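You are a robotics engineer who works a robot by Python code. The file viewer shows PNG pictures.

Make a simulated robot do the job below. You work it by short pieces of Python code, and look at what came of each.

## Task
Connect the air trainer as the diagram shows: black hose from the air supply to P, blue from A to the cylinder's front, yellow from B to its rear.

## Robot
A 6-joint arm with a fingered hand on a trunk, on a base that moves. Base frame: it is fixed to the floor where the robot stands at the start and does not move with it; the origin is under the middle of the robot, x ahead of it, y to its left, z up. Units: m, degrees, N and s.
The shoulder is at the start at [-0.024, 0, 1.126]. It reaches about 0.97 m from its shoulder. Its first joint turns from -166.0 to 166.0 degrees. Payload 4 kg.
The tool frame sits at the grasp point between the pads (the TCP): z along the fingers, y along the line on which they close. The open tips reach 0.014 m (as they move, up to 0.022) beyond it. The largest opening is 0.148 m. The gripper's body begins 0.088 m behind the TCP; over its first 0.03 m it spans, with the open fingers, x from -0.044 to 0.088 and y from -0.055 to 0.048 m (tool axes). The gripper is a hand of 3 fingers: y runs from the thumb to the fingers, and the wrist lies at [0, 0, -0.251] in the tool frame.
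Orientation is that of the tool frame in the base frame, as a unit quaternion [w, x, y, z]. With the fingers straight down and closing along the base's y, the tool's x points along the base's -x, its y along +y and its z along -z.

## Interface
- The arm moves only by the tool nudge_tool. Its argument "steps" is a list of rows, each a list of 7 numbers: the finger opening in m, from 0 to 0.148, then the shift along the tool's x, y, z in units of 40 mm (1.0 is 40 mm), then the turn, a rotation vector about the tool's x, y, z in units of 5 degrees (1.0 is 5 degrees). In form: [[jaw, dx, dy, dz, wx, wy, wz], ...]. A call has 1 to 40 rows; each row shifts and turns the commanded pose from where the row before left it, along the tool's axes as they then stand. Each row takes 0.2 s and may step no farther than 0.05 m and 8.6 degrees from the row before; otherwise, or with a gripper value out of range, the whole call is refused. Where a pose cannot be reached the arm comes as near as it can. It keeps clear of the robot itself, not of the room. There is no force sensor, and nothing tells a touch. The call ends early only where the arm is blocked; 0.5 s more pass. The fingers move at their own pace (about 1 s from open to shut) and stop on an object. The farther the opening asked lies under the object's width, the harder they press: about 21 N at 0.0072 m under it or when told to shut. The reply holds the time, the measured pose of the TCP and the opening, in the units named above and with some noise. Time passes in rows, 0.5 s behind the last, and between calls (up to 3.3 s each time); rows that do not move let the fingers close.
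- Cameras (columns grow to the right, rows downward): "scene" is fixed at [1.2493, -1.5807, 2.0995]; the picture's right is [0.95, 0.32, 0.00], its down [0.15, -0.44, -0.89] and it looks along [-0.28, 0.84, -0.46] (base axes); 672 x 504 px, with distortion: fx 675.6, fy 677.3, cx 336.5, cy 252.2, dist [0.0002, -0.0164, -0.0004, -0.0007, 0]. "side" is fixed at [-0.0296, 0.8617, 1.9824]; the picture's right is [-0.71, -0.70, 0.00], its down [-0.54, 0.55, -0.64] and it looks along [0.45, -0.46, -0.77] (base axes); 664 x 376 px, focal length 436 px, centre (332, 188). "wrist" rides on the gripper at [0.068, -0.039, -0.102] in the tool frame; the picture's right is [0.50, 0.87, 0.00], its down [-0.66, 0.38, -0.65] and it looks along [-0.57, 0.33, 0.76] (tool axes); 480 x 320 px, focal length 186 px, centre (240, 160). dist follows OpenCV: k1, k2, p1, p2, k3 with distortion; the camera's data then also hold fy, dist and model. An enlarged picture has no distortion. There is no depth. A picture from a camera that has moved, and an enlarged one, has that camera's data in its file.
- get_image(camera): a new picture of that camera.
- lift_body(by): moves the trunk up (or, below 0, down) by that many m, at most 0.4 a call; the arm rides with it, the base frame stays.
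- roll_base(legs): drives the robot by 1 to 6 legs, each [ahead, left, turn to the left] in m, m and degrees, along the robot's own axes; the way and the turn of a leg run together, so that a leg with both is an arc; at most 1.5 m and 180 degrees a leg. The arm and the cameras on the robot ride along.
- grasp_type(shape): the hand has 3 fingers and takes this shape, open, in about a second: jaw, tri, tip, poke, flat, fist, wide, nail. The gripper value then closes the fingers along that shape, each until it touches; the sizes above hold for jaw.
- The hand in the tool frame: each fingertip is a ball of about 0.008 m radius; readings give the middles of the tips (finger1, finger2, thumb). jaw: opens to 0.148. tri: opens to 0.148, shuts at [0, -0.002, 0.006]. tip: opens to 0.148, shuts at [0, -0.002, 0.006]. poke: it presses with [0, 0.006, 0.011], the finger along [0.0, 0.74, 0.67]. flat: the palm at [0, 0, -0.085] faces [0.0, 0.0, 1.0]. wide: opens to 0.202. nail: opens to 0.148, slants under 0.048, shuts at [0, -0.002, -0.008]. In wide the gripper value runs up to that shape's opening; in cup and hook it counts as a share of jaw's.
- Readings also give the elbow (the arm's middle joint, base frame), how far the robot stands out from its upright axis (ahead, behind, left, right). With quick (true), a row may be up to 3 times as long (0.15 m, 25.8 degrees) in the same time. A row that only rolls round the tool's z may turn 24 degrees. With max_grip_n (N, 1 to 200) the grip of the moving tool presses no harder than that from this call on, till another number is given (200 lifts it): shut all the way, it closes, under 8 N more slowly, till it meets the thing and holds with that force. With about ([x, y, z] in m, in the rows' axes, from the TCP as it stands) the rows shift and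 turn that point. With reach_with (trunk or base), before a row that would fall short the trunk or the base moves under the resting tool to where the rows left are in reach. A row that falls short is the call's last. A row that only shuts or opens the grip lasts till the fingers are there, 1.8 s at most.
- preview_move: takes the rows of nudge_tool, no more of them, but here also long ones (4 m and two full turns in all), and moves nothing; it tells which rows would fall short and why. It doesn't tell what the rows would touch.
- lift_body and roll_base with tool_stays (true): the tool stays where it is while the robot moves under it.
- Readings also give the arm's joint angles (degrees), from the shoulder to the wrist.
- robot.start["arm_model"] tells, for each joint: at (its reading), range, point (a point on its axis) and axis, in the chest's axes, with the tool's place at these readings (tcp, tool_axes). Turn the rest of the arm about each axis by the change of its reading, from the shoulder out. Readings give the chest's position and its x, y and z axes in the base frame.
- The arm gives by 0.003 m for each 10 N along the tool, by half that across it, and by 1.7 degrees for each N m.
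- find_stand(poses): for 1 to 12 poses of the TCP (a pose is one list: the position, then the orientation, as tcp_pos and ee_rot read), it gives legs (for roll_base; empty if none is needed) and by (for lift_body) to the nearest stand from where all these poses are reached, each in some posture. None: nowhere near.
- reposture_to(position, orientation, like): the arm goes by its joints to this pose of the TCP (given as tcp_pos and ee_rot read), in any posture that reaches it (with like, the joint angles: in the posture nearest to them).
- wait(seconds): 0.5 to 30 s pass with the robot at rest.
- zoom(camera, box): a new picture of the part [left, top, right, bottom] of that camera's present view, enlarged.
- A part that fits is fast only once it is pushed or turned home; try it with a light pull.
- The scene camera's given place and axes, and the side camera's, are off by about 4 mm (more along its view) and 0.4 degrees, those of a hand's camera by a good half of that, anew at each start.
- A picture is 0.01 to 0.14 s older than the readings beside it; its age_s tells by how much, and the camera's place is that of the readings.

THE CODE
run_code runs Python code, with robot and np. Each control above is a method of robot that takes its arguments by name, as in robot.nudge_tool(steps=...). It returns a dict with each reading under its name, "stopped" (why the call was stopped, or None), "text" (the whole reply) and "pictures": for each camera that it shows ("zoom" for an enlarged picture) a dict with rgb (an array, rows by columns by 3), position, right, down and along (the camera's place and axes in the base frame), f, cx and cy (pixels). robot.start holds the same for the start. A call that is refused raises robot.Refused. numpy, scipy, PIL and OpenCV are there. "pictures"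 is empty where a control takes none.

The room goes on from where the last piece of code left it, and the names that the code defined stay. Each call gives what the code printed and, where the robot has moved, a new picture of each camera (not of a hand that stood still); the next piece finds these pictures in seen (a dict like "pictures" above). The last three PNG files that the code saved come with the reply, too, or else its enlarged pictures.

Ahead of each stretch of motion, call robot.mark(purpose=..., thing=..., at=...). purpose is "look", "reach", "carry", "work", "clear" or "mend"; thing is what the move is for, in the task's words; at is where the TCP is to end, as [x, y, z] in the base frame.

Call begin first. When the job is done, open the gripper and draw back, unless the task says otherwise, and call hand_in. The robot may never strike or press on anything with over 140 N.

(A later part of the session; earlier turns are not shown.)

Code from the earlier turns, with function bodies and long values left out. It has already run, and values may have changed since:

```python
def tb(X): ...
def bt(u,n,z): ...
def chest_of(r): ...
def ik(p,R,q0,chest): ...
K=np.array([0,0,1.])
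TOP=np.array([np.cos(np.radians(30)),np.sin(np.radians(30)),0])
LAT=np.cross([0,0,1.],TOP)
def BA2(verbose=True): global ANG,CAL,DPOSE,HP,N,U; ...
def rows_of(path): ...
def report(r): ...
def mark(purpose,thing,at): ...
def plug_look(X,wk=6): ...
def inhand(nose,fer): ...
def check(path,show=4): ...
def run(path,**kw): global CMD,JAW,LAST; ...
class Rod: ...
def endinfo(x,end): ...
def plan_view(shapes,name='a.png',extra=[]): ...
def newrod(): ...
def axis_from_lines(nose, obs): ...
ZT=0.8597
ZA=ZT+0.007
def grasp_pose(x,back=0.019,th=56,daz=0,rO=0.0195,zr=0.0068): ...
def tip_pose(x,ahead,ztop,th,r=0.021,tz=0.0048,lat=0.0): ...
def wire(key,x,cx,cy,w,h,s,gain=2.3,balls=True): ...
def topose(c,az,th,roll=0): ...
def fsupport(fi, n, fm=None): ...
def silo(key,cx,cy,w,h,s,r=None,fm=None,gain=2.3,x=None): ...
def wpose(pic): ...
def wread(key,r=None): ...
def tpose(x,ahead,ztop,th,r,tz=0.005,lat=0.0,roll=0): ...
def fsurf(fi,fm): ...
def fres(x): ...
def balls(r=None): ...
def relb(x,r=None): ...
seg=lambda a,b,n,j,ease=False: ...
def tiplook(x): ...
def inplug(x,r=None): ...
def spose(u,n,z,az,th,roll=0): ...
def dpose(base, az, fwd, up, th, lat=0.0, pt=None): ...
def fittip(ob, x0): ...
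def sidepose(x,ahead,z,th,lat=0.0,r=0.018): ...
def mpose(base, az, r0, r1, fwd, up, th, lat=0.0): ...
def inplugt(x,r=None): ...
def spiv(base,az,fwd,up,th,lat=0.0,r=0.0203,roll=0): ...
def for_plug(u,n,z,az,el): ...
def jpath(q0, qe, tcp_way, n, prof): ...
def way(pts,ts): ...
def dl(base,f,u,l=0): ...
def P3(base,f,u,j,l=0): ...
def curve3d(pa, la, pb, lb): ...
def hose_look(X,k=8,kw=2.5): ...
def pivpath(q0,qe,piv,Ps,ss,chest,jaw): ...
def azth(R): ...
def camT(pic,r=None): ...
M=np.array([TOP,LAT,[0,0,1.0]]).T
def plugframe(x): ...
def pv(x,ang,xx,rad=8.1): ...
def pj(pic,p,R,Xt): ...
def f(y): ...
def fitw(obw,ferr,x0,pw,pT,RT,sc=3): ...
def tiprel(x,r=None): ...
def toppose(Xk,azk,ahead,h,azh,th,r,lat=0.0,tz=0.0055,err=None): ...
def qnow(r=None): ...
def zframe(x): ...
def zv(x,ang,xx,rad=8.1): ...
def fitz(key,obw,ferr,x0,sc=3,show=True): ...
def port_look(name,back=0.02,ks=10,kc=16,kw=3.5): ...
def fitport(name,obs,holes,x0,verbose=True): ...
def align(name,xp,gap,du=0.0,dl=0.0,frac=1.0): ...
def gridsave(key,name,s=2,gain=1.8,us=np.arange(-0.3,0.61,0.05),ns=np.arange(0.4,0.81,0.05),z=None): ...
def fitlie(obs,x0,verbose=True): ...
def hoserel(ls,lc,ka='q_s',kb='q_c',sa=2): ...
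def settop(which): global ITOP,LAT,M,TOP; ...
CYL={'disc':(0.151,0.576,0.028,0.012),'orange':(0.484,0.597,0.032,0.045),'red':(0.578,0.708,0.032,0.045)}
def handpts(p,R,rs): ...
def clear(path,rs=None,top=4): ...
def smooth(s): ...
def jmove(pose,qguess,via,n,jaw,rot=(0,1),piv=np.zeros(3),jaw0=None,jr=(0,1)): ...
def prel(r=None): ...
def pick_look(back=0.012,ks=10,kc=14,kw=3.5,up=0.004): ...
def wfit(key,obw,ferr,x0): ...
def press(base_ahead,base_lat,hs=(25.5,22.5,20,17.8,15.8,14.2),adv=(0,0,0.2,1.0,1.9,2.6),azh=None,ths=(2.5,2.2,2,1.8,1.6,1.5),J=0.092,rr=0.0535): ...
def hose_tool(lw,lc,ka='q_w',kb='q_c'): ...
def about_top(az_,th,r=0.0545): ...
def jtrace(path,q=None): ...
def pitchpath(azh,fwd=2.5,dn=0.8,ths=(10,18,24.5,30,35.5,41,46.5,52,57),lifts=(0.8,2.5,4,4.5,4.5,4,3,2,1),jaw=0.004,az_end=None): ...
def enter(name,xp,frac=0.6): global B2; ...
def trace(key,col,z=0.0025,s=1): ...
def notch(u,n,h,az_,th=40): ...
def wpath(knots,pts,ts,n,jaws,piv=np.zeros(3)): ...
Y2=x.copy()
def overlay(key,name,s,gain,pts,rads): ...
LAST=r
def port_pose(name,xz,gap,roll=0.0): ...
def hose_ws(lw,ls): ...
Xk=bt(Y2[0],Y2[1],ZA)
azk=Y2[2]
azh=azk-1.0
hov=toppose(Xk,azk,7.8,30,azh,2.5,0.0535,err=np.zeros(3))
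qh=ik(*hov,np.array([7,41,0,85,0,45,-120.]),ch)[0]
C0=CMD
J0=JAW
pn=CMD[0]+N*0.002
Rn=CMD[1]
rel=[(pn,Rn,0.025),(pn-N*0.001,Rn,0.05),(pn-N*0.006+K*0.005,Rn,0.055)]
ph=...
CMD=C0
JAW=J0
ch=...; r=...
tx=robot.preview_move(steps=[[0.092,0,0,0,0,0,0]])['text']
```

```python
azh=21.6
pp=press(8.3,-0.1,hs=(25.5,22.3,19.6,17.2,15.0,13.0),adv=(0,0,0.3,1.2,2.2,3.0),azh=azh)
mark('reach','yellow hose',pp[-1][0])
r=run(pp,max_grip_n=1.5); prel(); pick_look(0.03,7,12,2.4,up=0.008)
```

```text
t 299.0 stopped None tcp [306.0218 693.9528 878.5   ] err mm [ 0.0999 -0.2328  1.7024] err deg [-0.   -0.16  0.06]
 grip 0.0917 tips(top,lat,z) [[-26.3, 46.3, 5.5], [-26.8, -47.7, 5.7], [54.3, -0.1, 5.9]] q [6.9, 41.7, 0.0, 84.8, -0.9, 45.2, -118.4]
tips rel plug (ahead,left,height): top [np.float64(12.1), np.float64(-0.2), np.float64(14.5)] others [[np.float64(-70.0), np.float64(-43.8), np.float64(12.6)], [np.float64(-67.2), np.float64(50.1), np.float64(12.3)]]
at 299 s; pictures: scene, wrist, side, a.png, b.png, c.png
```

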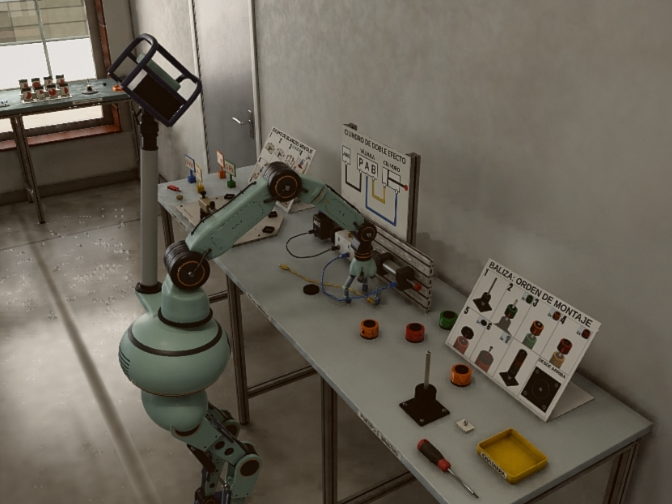

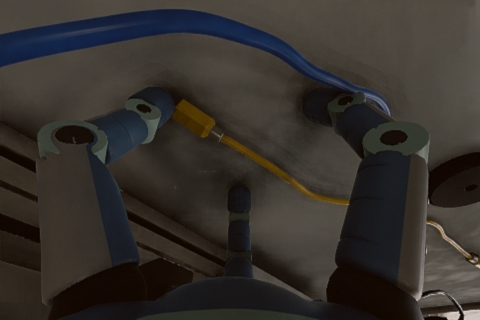

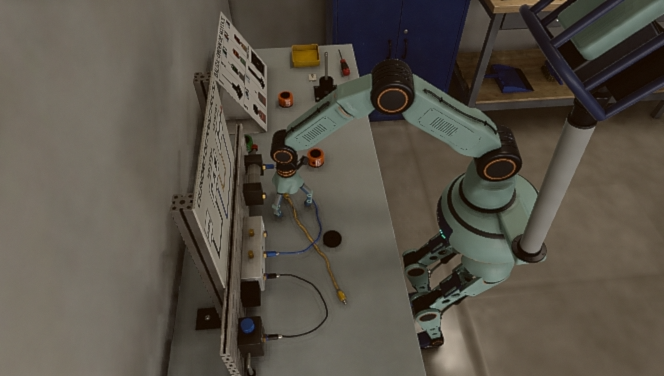

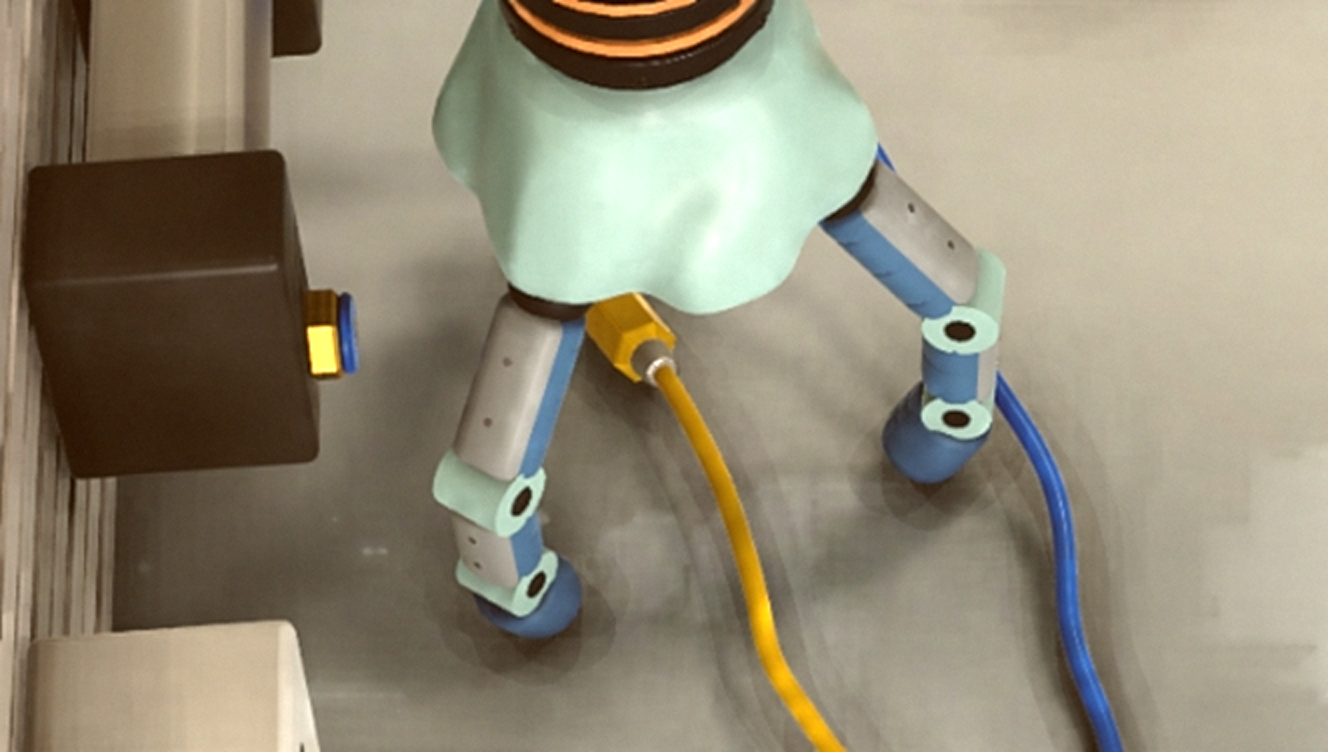

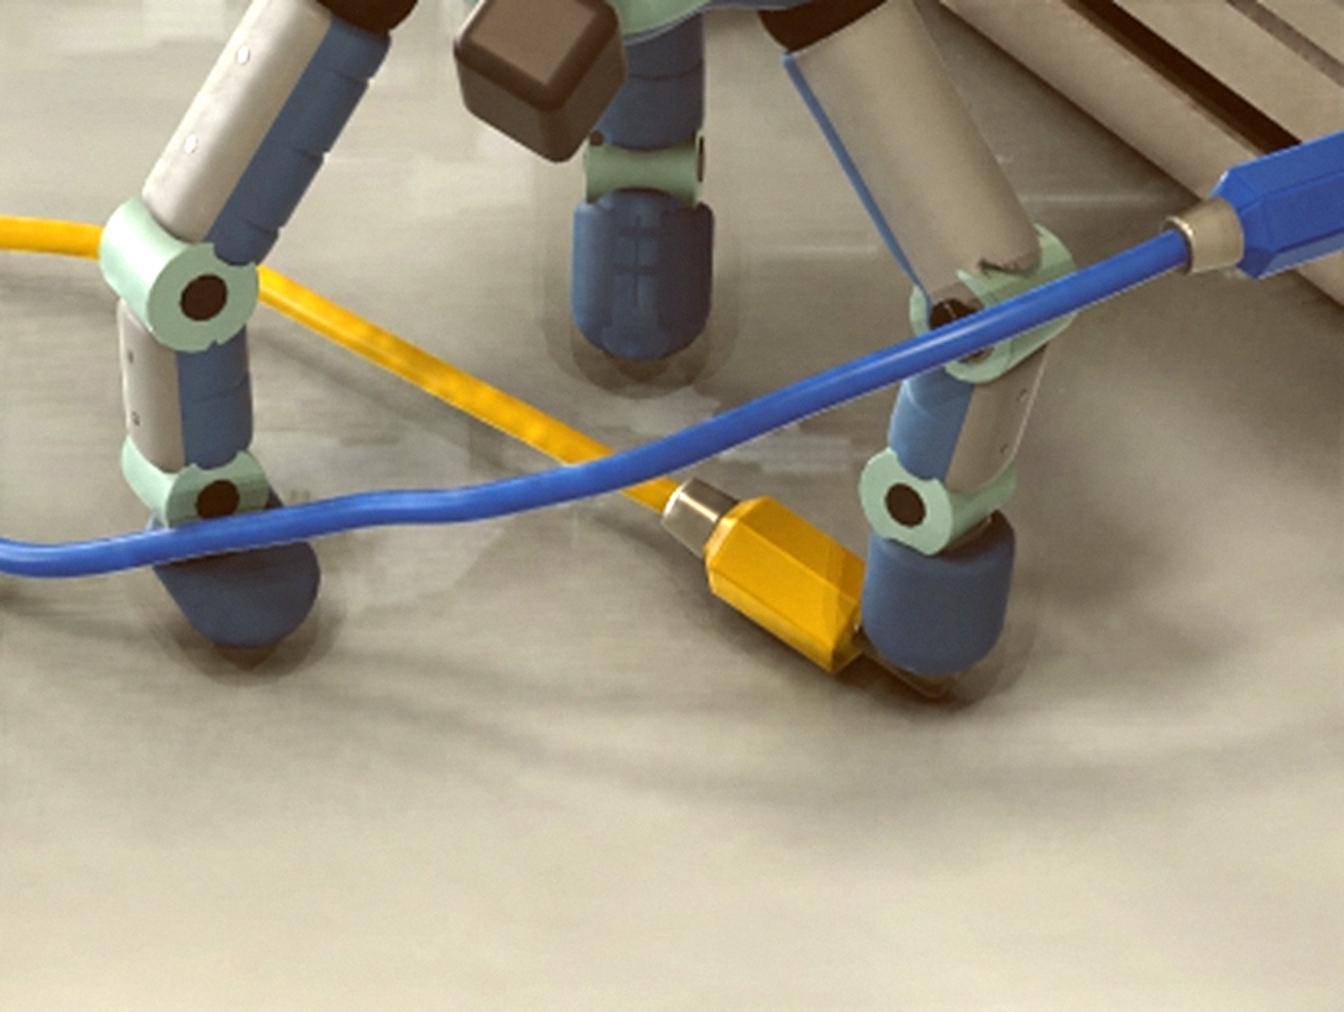

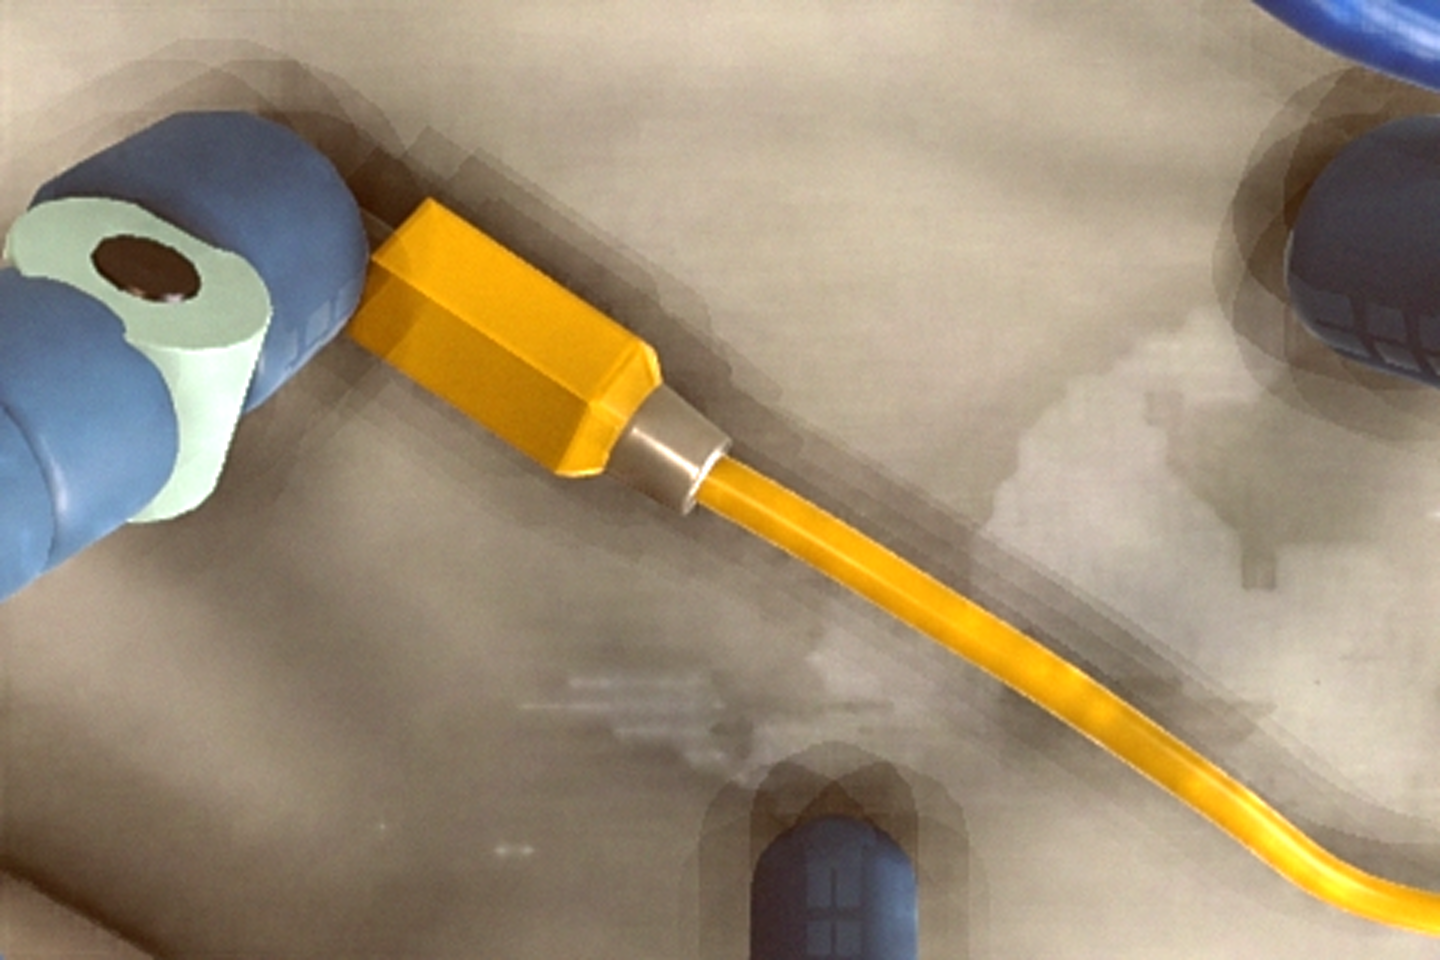

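```python
pick_look()
```

```text
at 299 s; pictures: a.png, b.png, c.png
```

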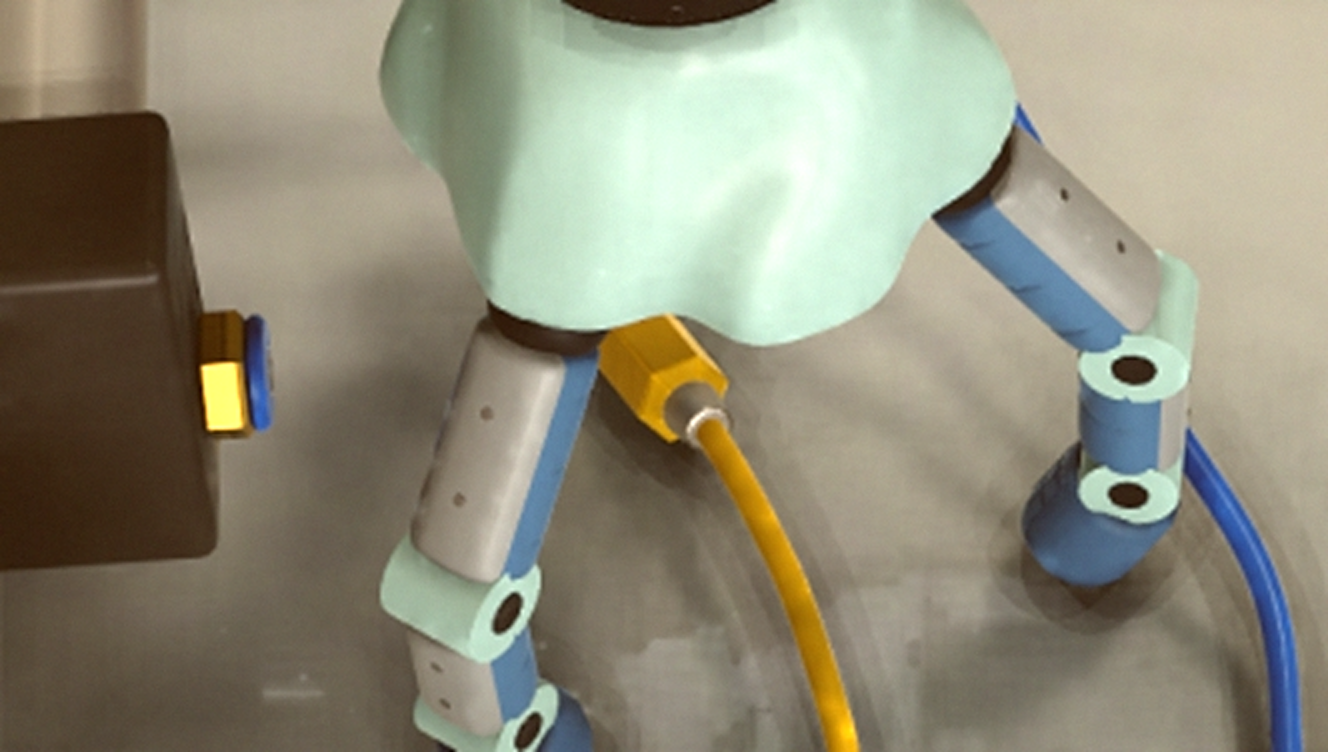

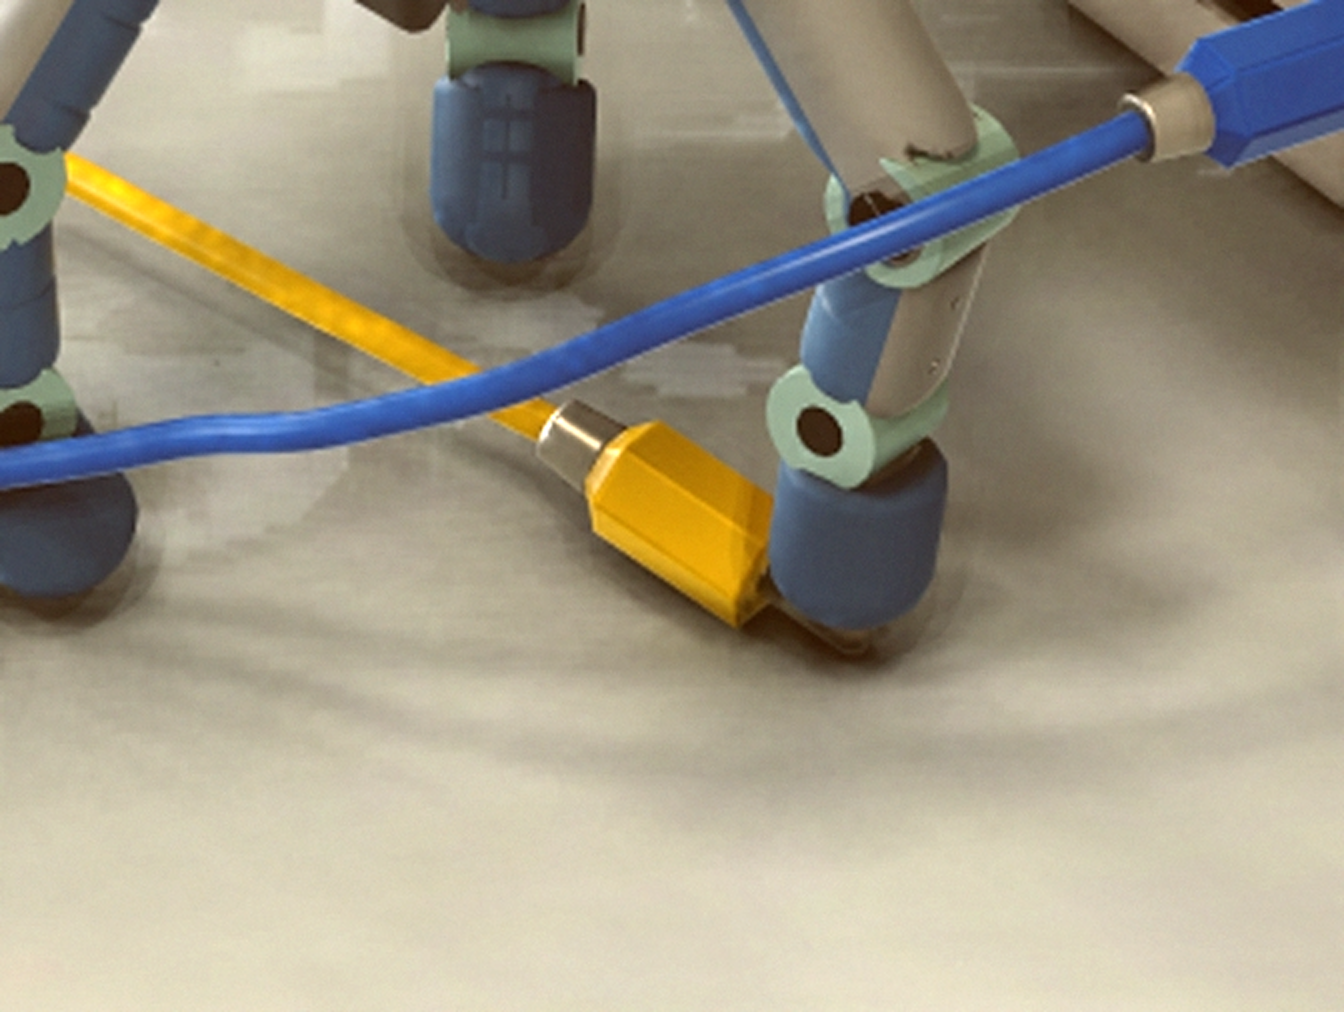

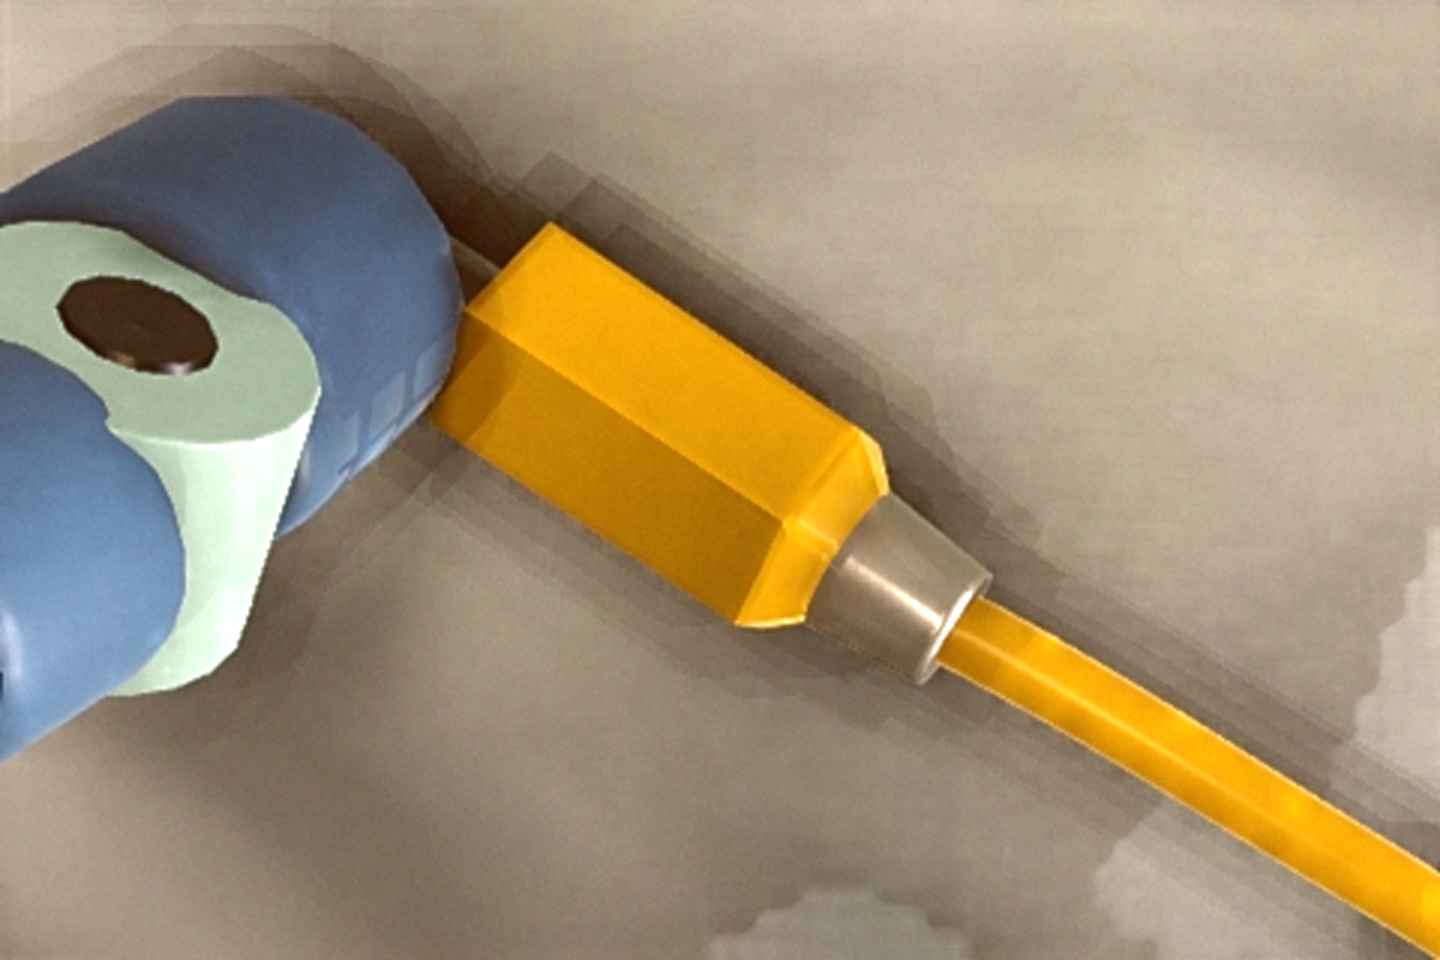

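```python
obw=[(-90,0,553,223),(-30,0,467,307),(-90,-22,860,430),(-30,-22,785,521),(30,-22,737,624)]
X,az_,xw=wfit('q_w',obw,[(-33,955,630)],[45,0,12,15,0,0])
prel()
hose_ws([(965,633),(1100,708),(1200,770),(1300,833),(1430,912)],[(712,430),(750,495),(785,565),(815,640),(840,735)])
print(M, TOP, LAT)
```

```text
[45.4  0.3 12.8 18.7 -1.5 -1.1] 0.74
hex front [0.3487 0.7106 0.867 ] h 7.3 az 23.2 el -17.0 rel old [ 3.5 -0.3]
  tip rel plug [-71.5 -44.  -16.4]
  tip rel plug [-69.4  50.  -15.9]
  tip rel plug [6.2 0.1 9.4]
tips rel plug (ahead,left,height): top [np.float64(12.1), np.float64(-0.2), np.float64(14.5)] others [[np.float64(-70.0), np.float64(-43.8), np.float64(12.6)], [np.float64(-67.2), np.float64(50.1), np.float64(12.3)]]
0.46 [12.9  1.3  3.4] 15.7
0.03 [3.2 1.4 2. ] 16.9
0.02 [-4.5  1.1  0.8] 17.9
0.0 [-12.5   0.6  -0.2] 18.7
0.04 [-23.5  -0.2  -1.1] 19.2
[[ 0.  1.  0.]
 [-1.  0.  0.]
 [ 0. -0.  1.]] [ 0. -1.  0.] [ 1.  0. -0.]
at 299 s; pictures: none, as the robot has not moved
```

```python
pa=[]
for az_i,th_i,dz in [(22.0,2.2,0.15),(22.4,3.0,0.3),(22.7,3.6,0.4),(22.7,3.9,0.4)]:
    p,R=about_top(az_i,th_i); pa.append((p-K*dz*1e-3,R,0.004))
azh=22.7
mark('reach','yellow hose plug',pa[-1][0])
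r=run(pa,max_grip_n=2); prel()
```

```text
t 300.2 stopped None tcp [306.1497 693.0181 876.9   ] err mm [-0.0507 -0.1472  2.7936] err deg [0.01 0.16 0.17]
 grip 0.0678 tips(top,lat,z) [[-21.2, 36.7, 6.0], [-19.9, -34.5, 6.0], [43.1, -0.3, 5.8]] q [6.2, 41.2, 0.0, 86.4, -3.5, 43.1, -117.0]
tips rel plug (ahead,left,height): top [np.float64(0.8), np.float64(0.4), np.float64(14.2)] others [[np.float64(-63.8), np.float64(-35.8), np.float64(9.8)], [np.float64(-61.5), np.float64(35.4), np.float64(9.9)]]
at 301 s; pictures: scene, wrist, side
```

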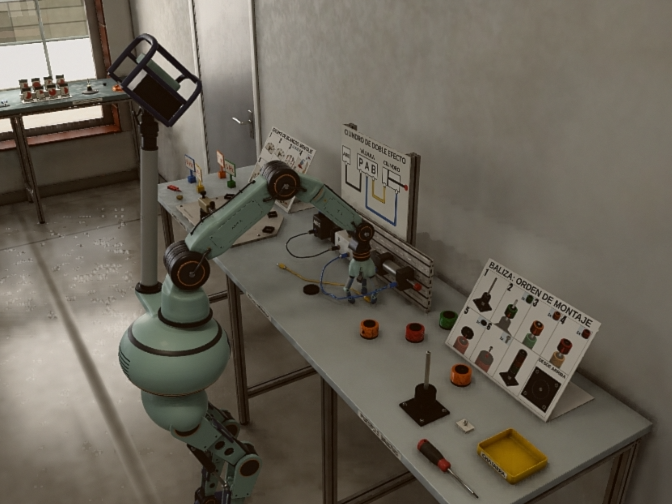

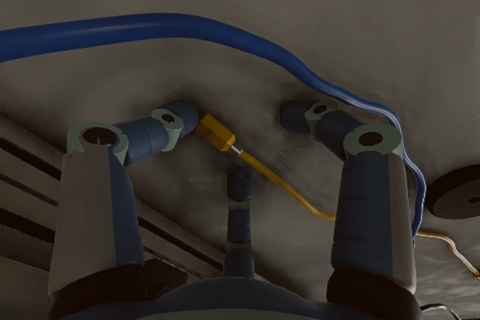

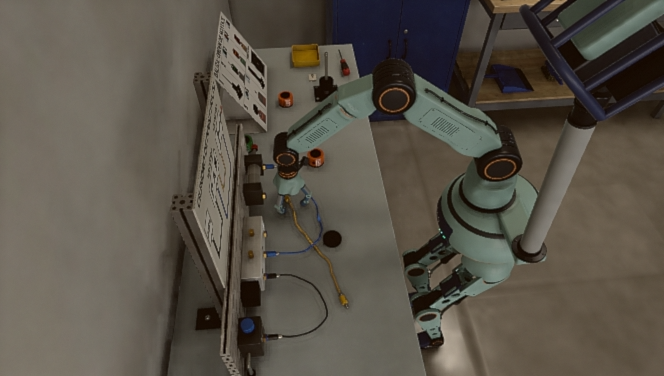

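```python
pick_look(back=0.035)
print({k:v for k,v in robot.get_image(camera='wrist').items() if k in('t','grip_width','fingertips')})
```

```text
{}
at 302 s; pictures: a.png, b.png, c.png
```

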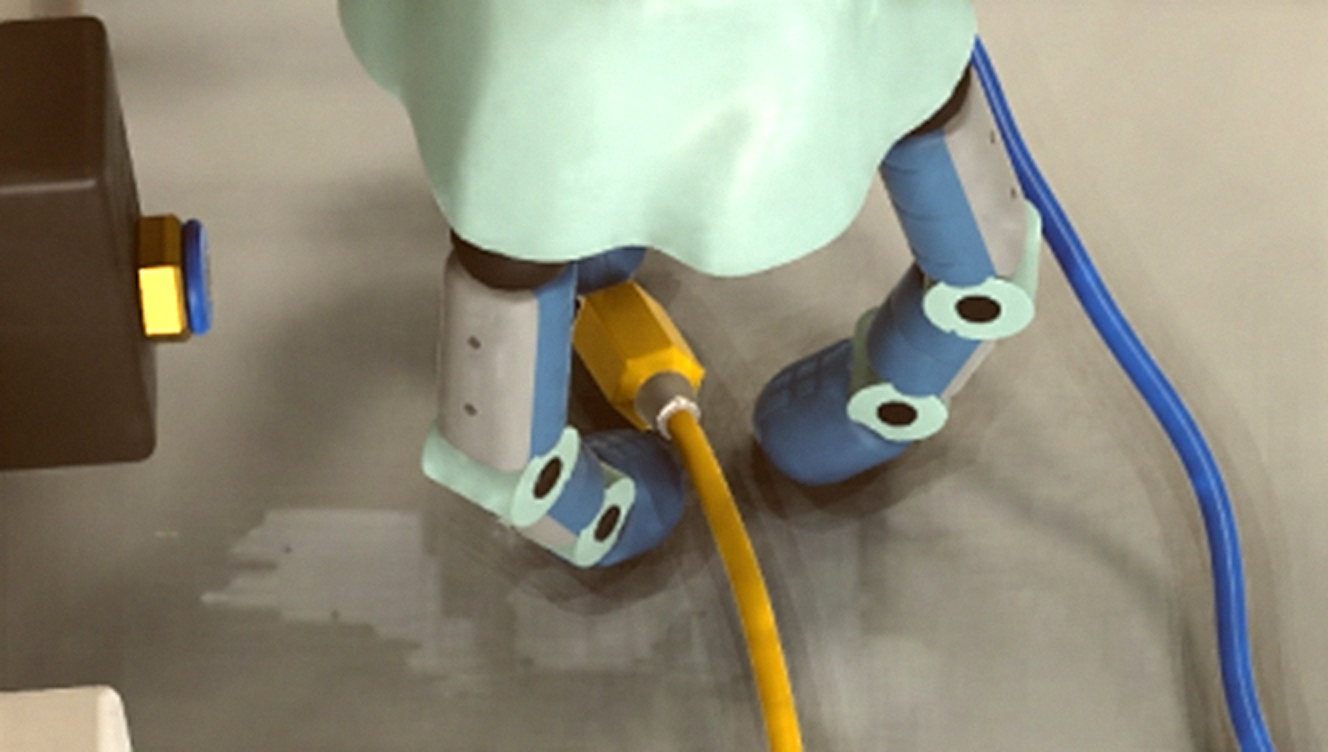

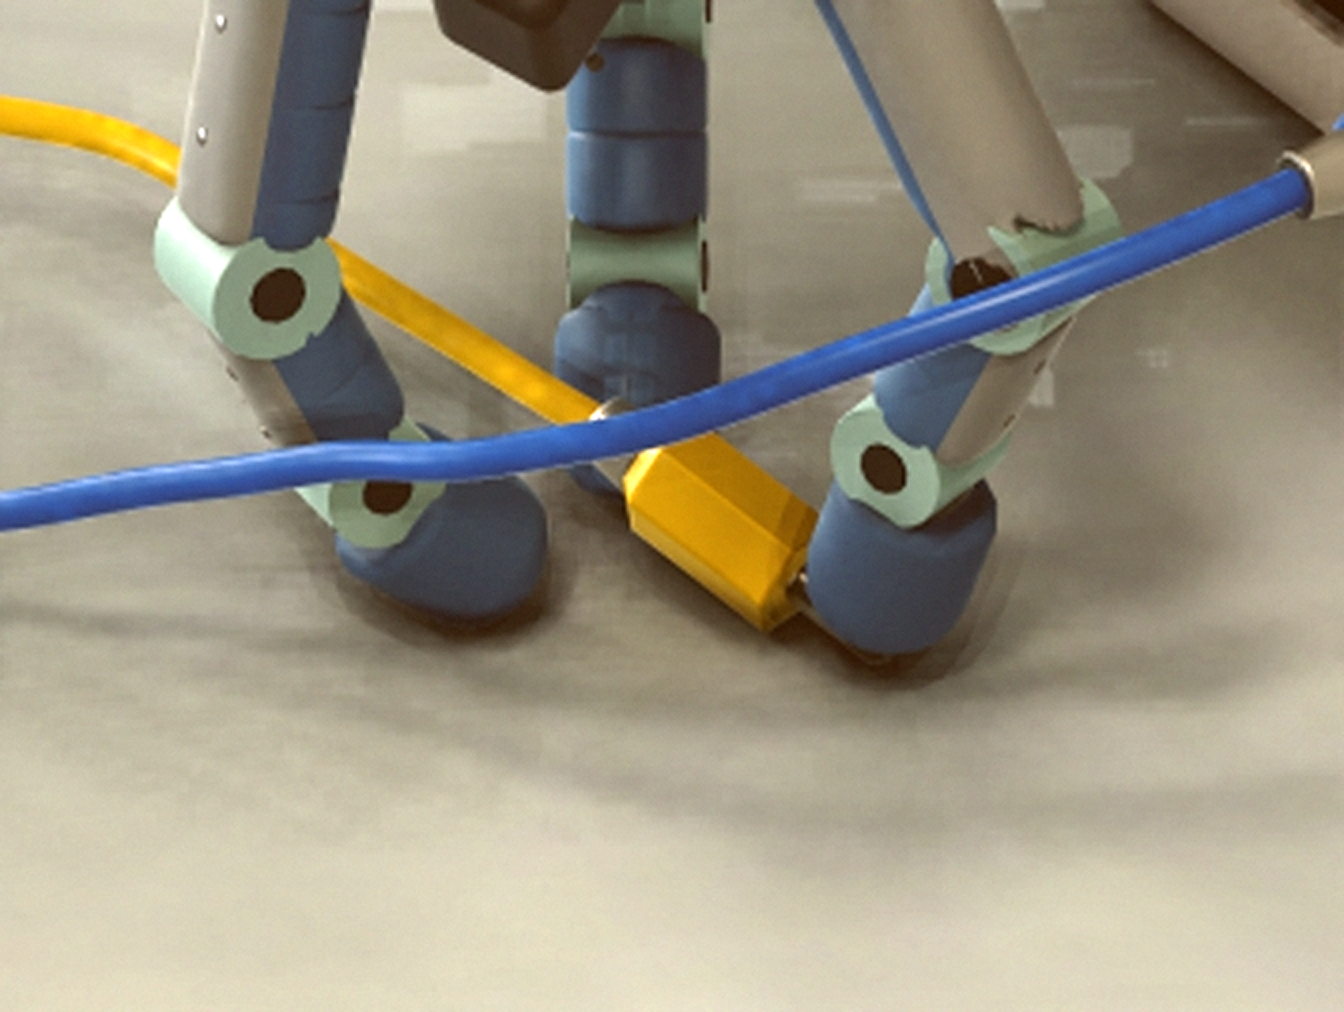

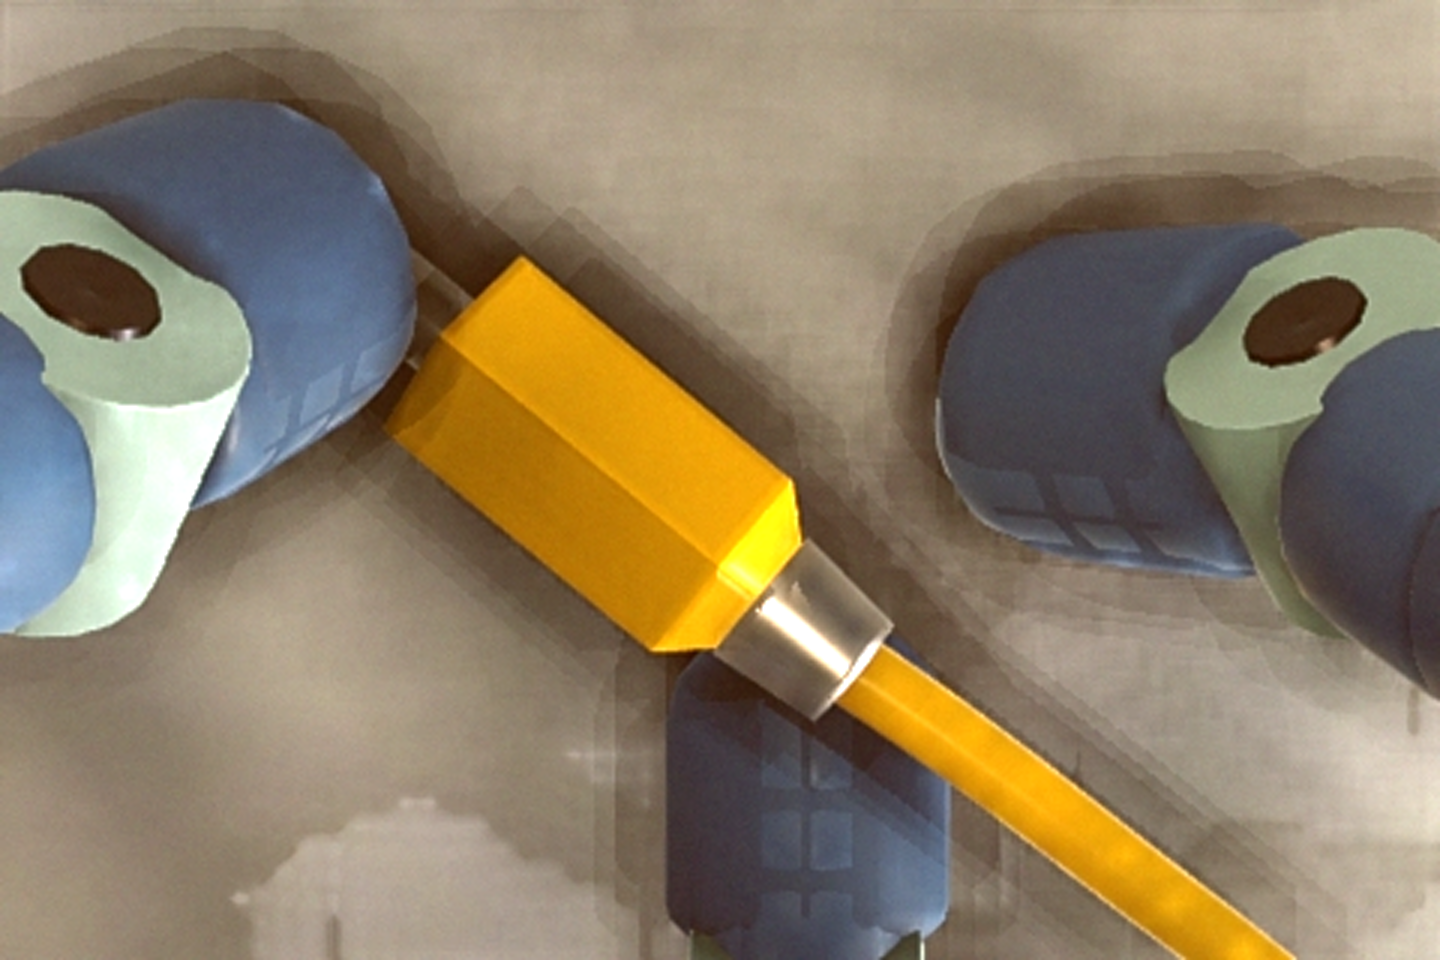

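```python
obw=[(-90,0,522,257),(-30,0,440,335),(30,0,385,425),(-90,-22,791,478),(-30,-22,718,567),(30,-22,652,650)]
X,az_,xw=wfit('q_w',obw,[(-33,853,672)],[35,0,12,20,0,0])
pick_look(back=0.035)
```

```text
[25.7 -0.7 11.5 22.3  3.5  1.4] 1.22
hex front [0.3302 0.7039 0.8671] h 7.4 az 19.2 el -18.5 rel old [-16.1   1. ]
  tip rel plug [-43.2 -40.4 -11.6]
  tip rel plug [-46.3  30.8 -12.9]
  tip rel plug [13.9  0.8 11.9]
at 302 s; pictures: a.png, b.png, c.png
```

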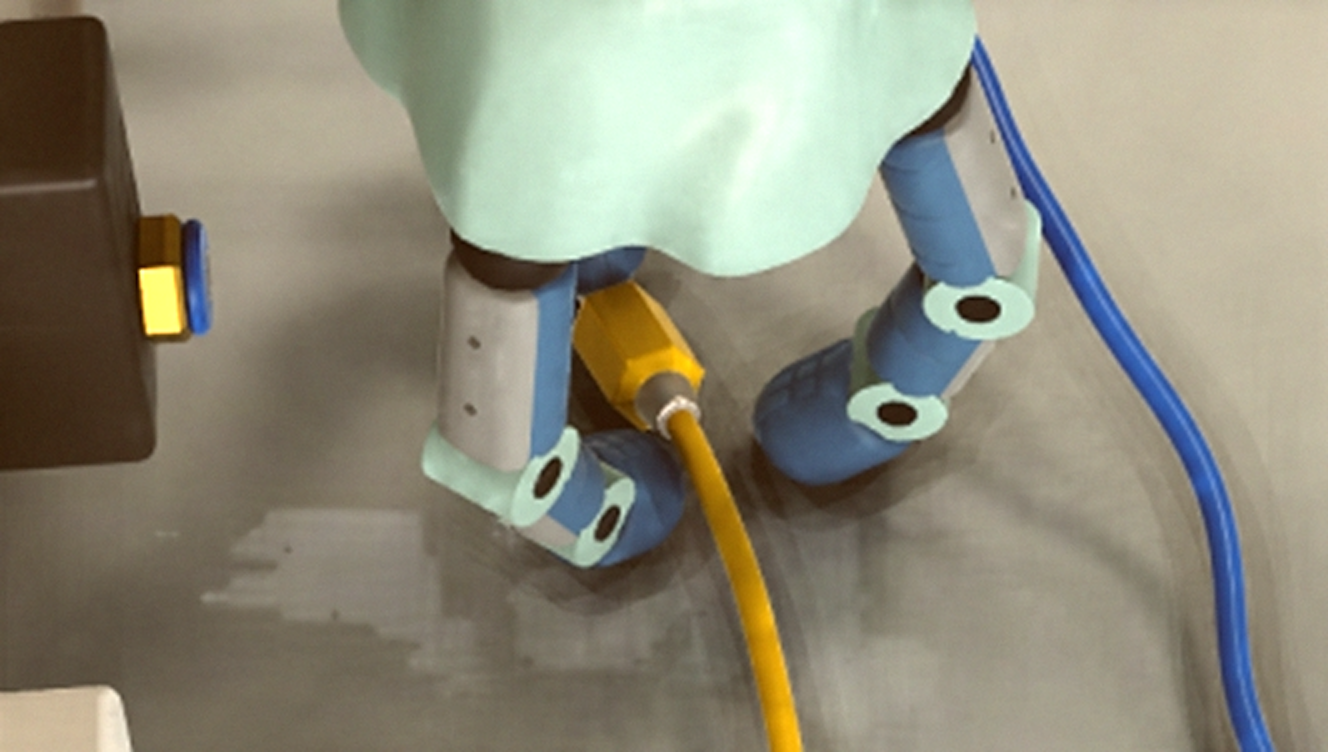

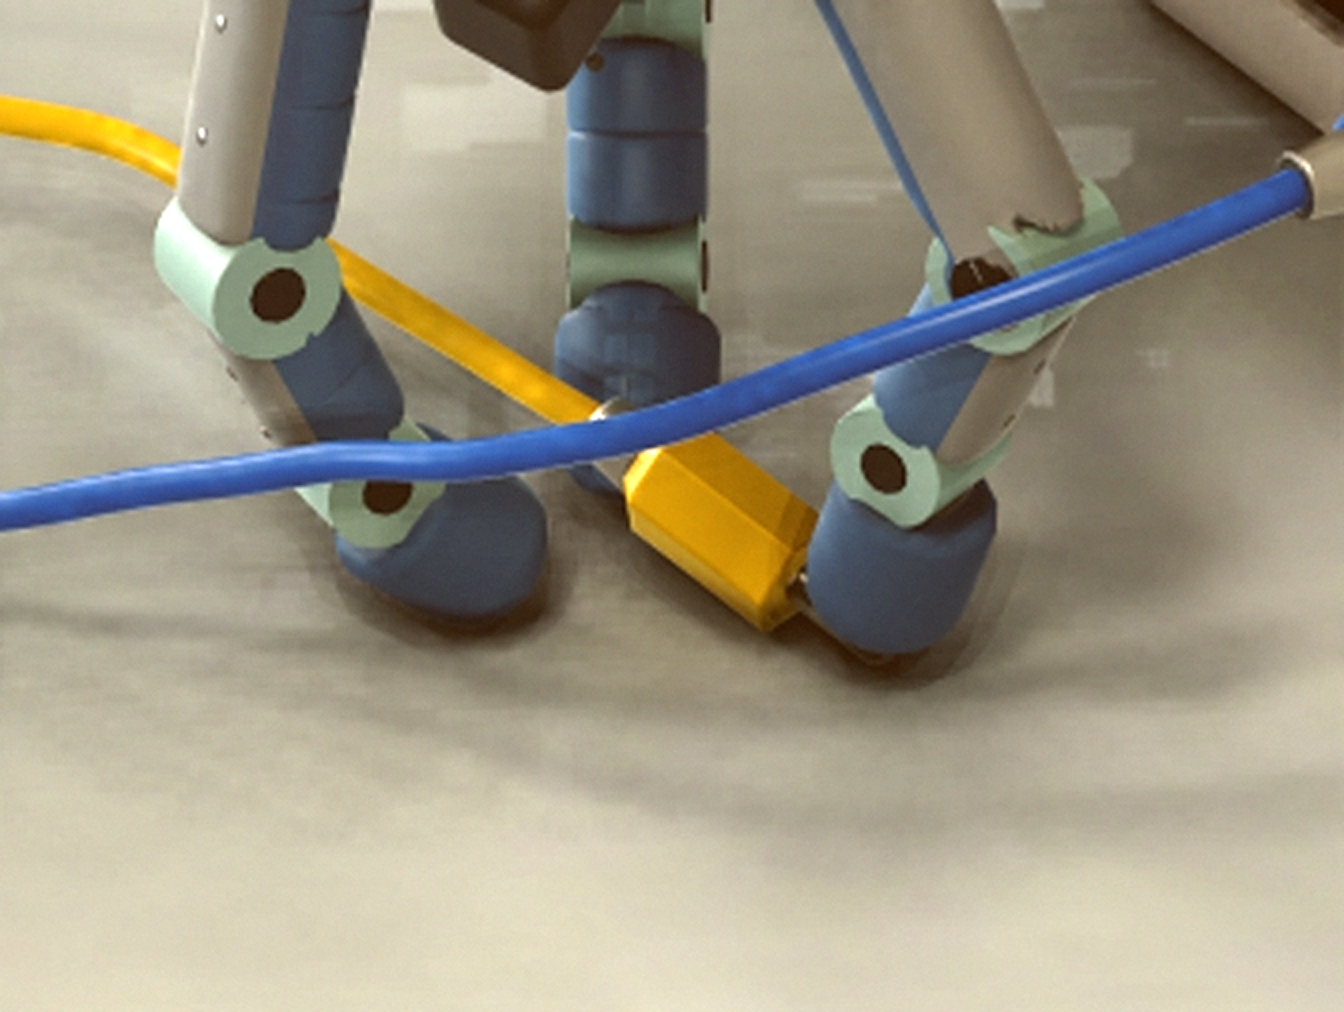

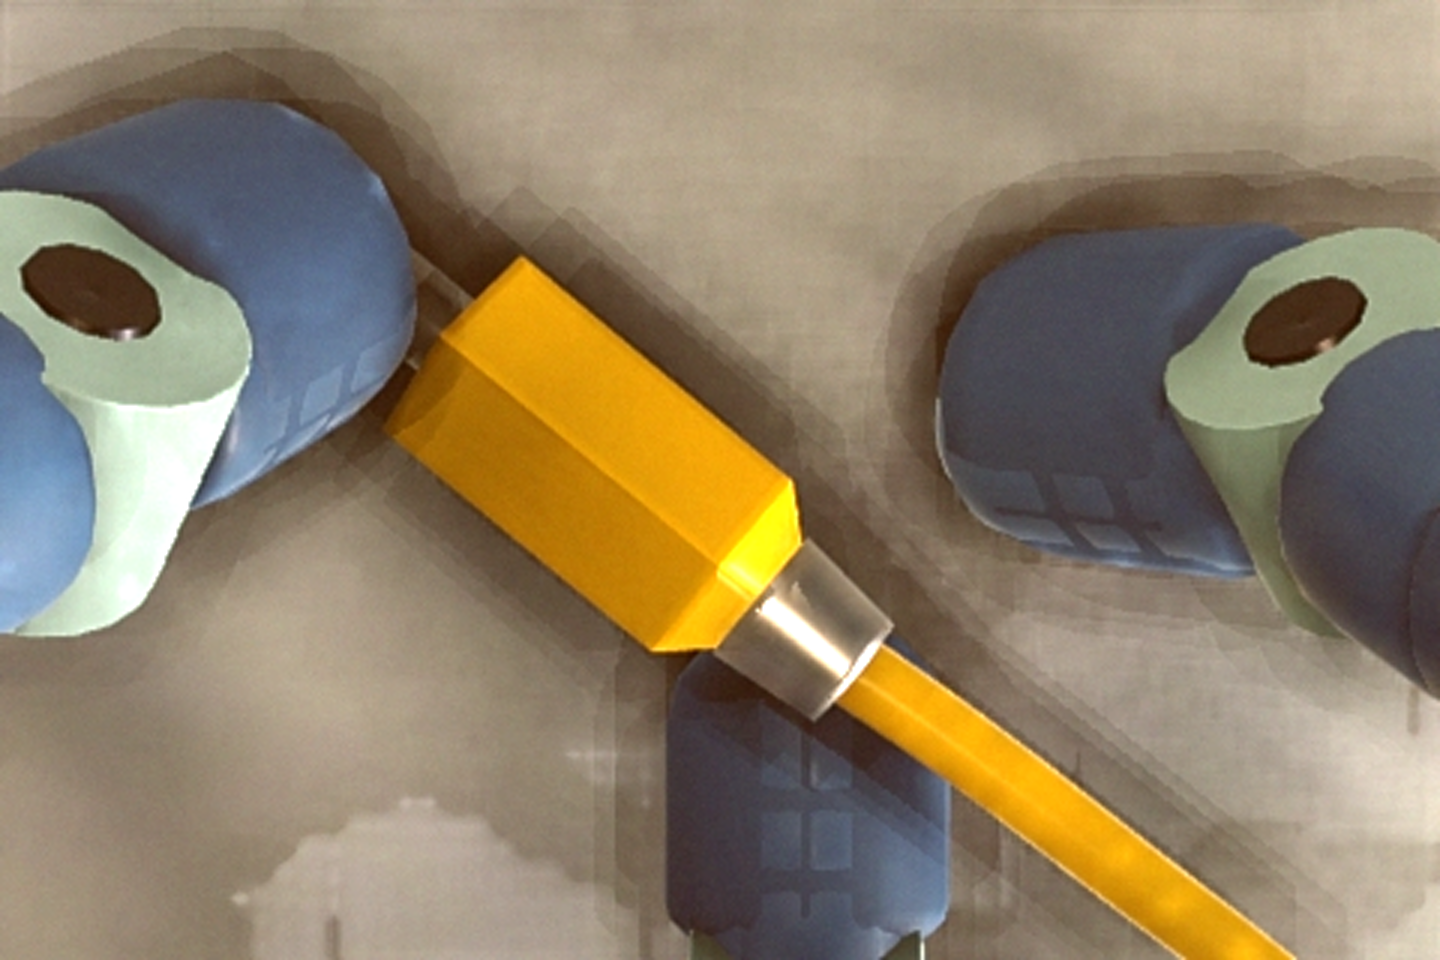

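```python
r=robot.wait(seconds=0.5); LAST=r; report(r); prel()
pick_look(back=0.035)
```

```text
t 302.6 stopped None tcp [306.1369 692.8772 876.4   ] err mm [-0.0635 -0.2881  2.2936] err deg [ 0.07 -0.09  0.01]
 grip 0.0322 tips(top,lat,z) [[-5.6, 11.0, 6.1], [-6.0, -9.0, 5.4], [37.0, 0.6, 5.9]] q [6.2, 41.1, 0.0, 86.5, -3.7, 42.8, -116.7]
tips rel plug (ahead,left,height): top [np.float64(-5.3), np.float64(-0.7), np.float64(13.4)] others [[np.float64(-48.0), np.float64(-10.4), np.float64(10.2)], [np.float64(-48.1), np.float64(9.6), np.float64(10.9)]]
at 303 s; pictures: scene, wrist, side, a.png, b.png, c.png
```

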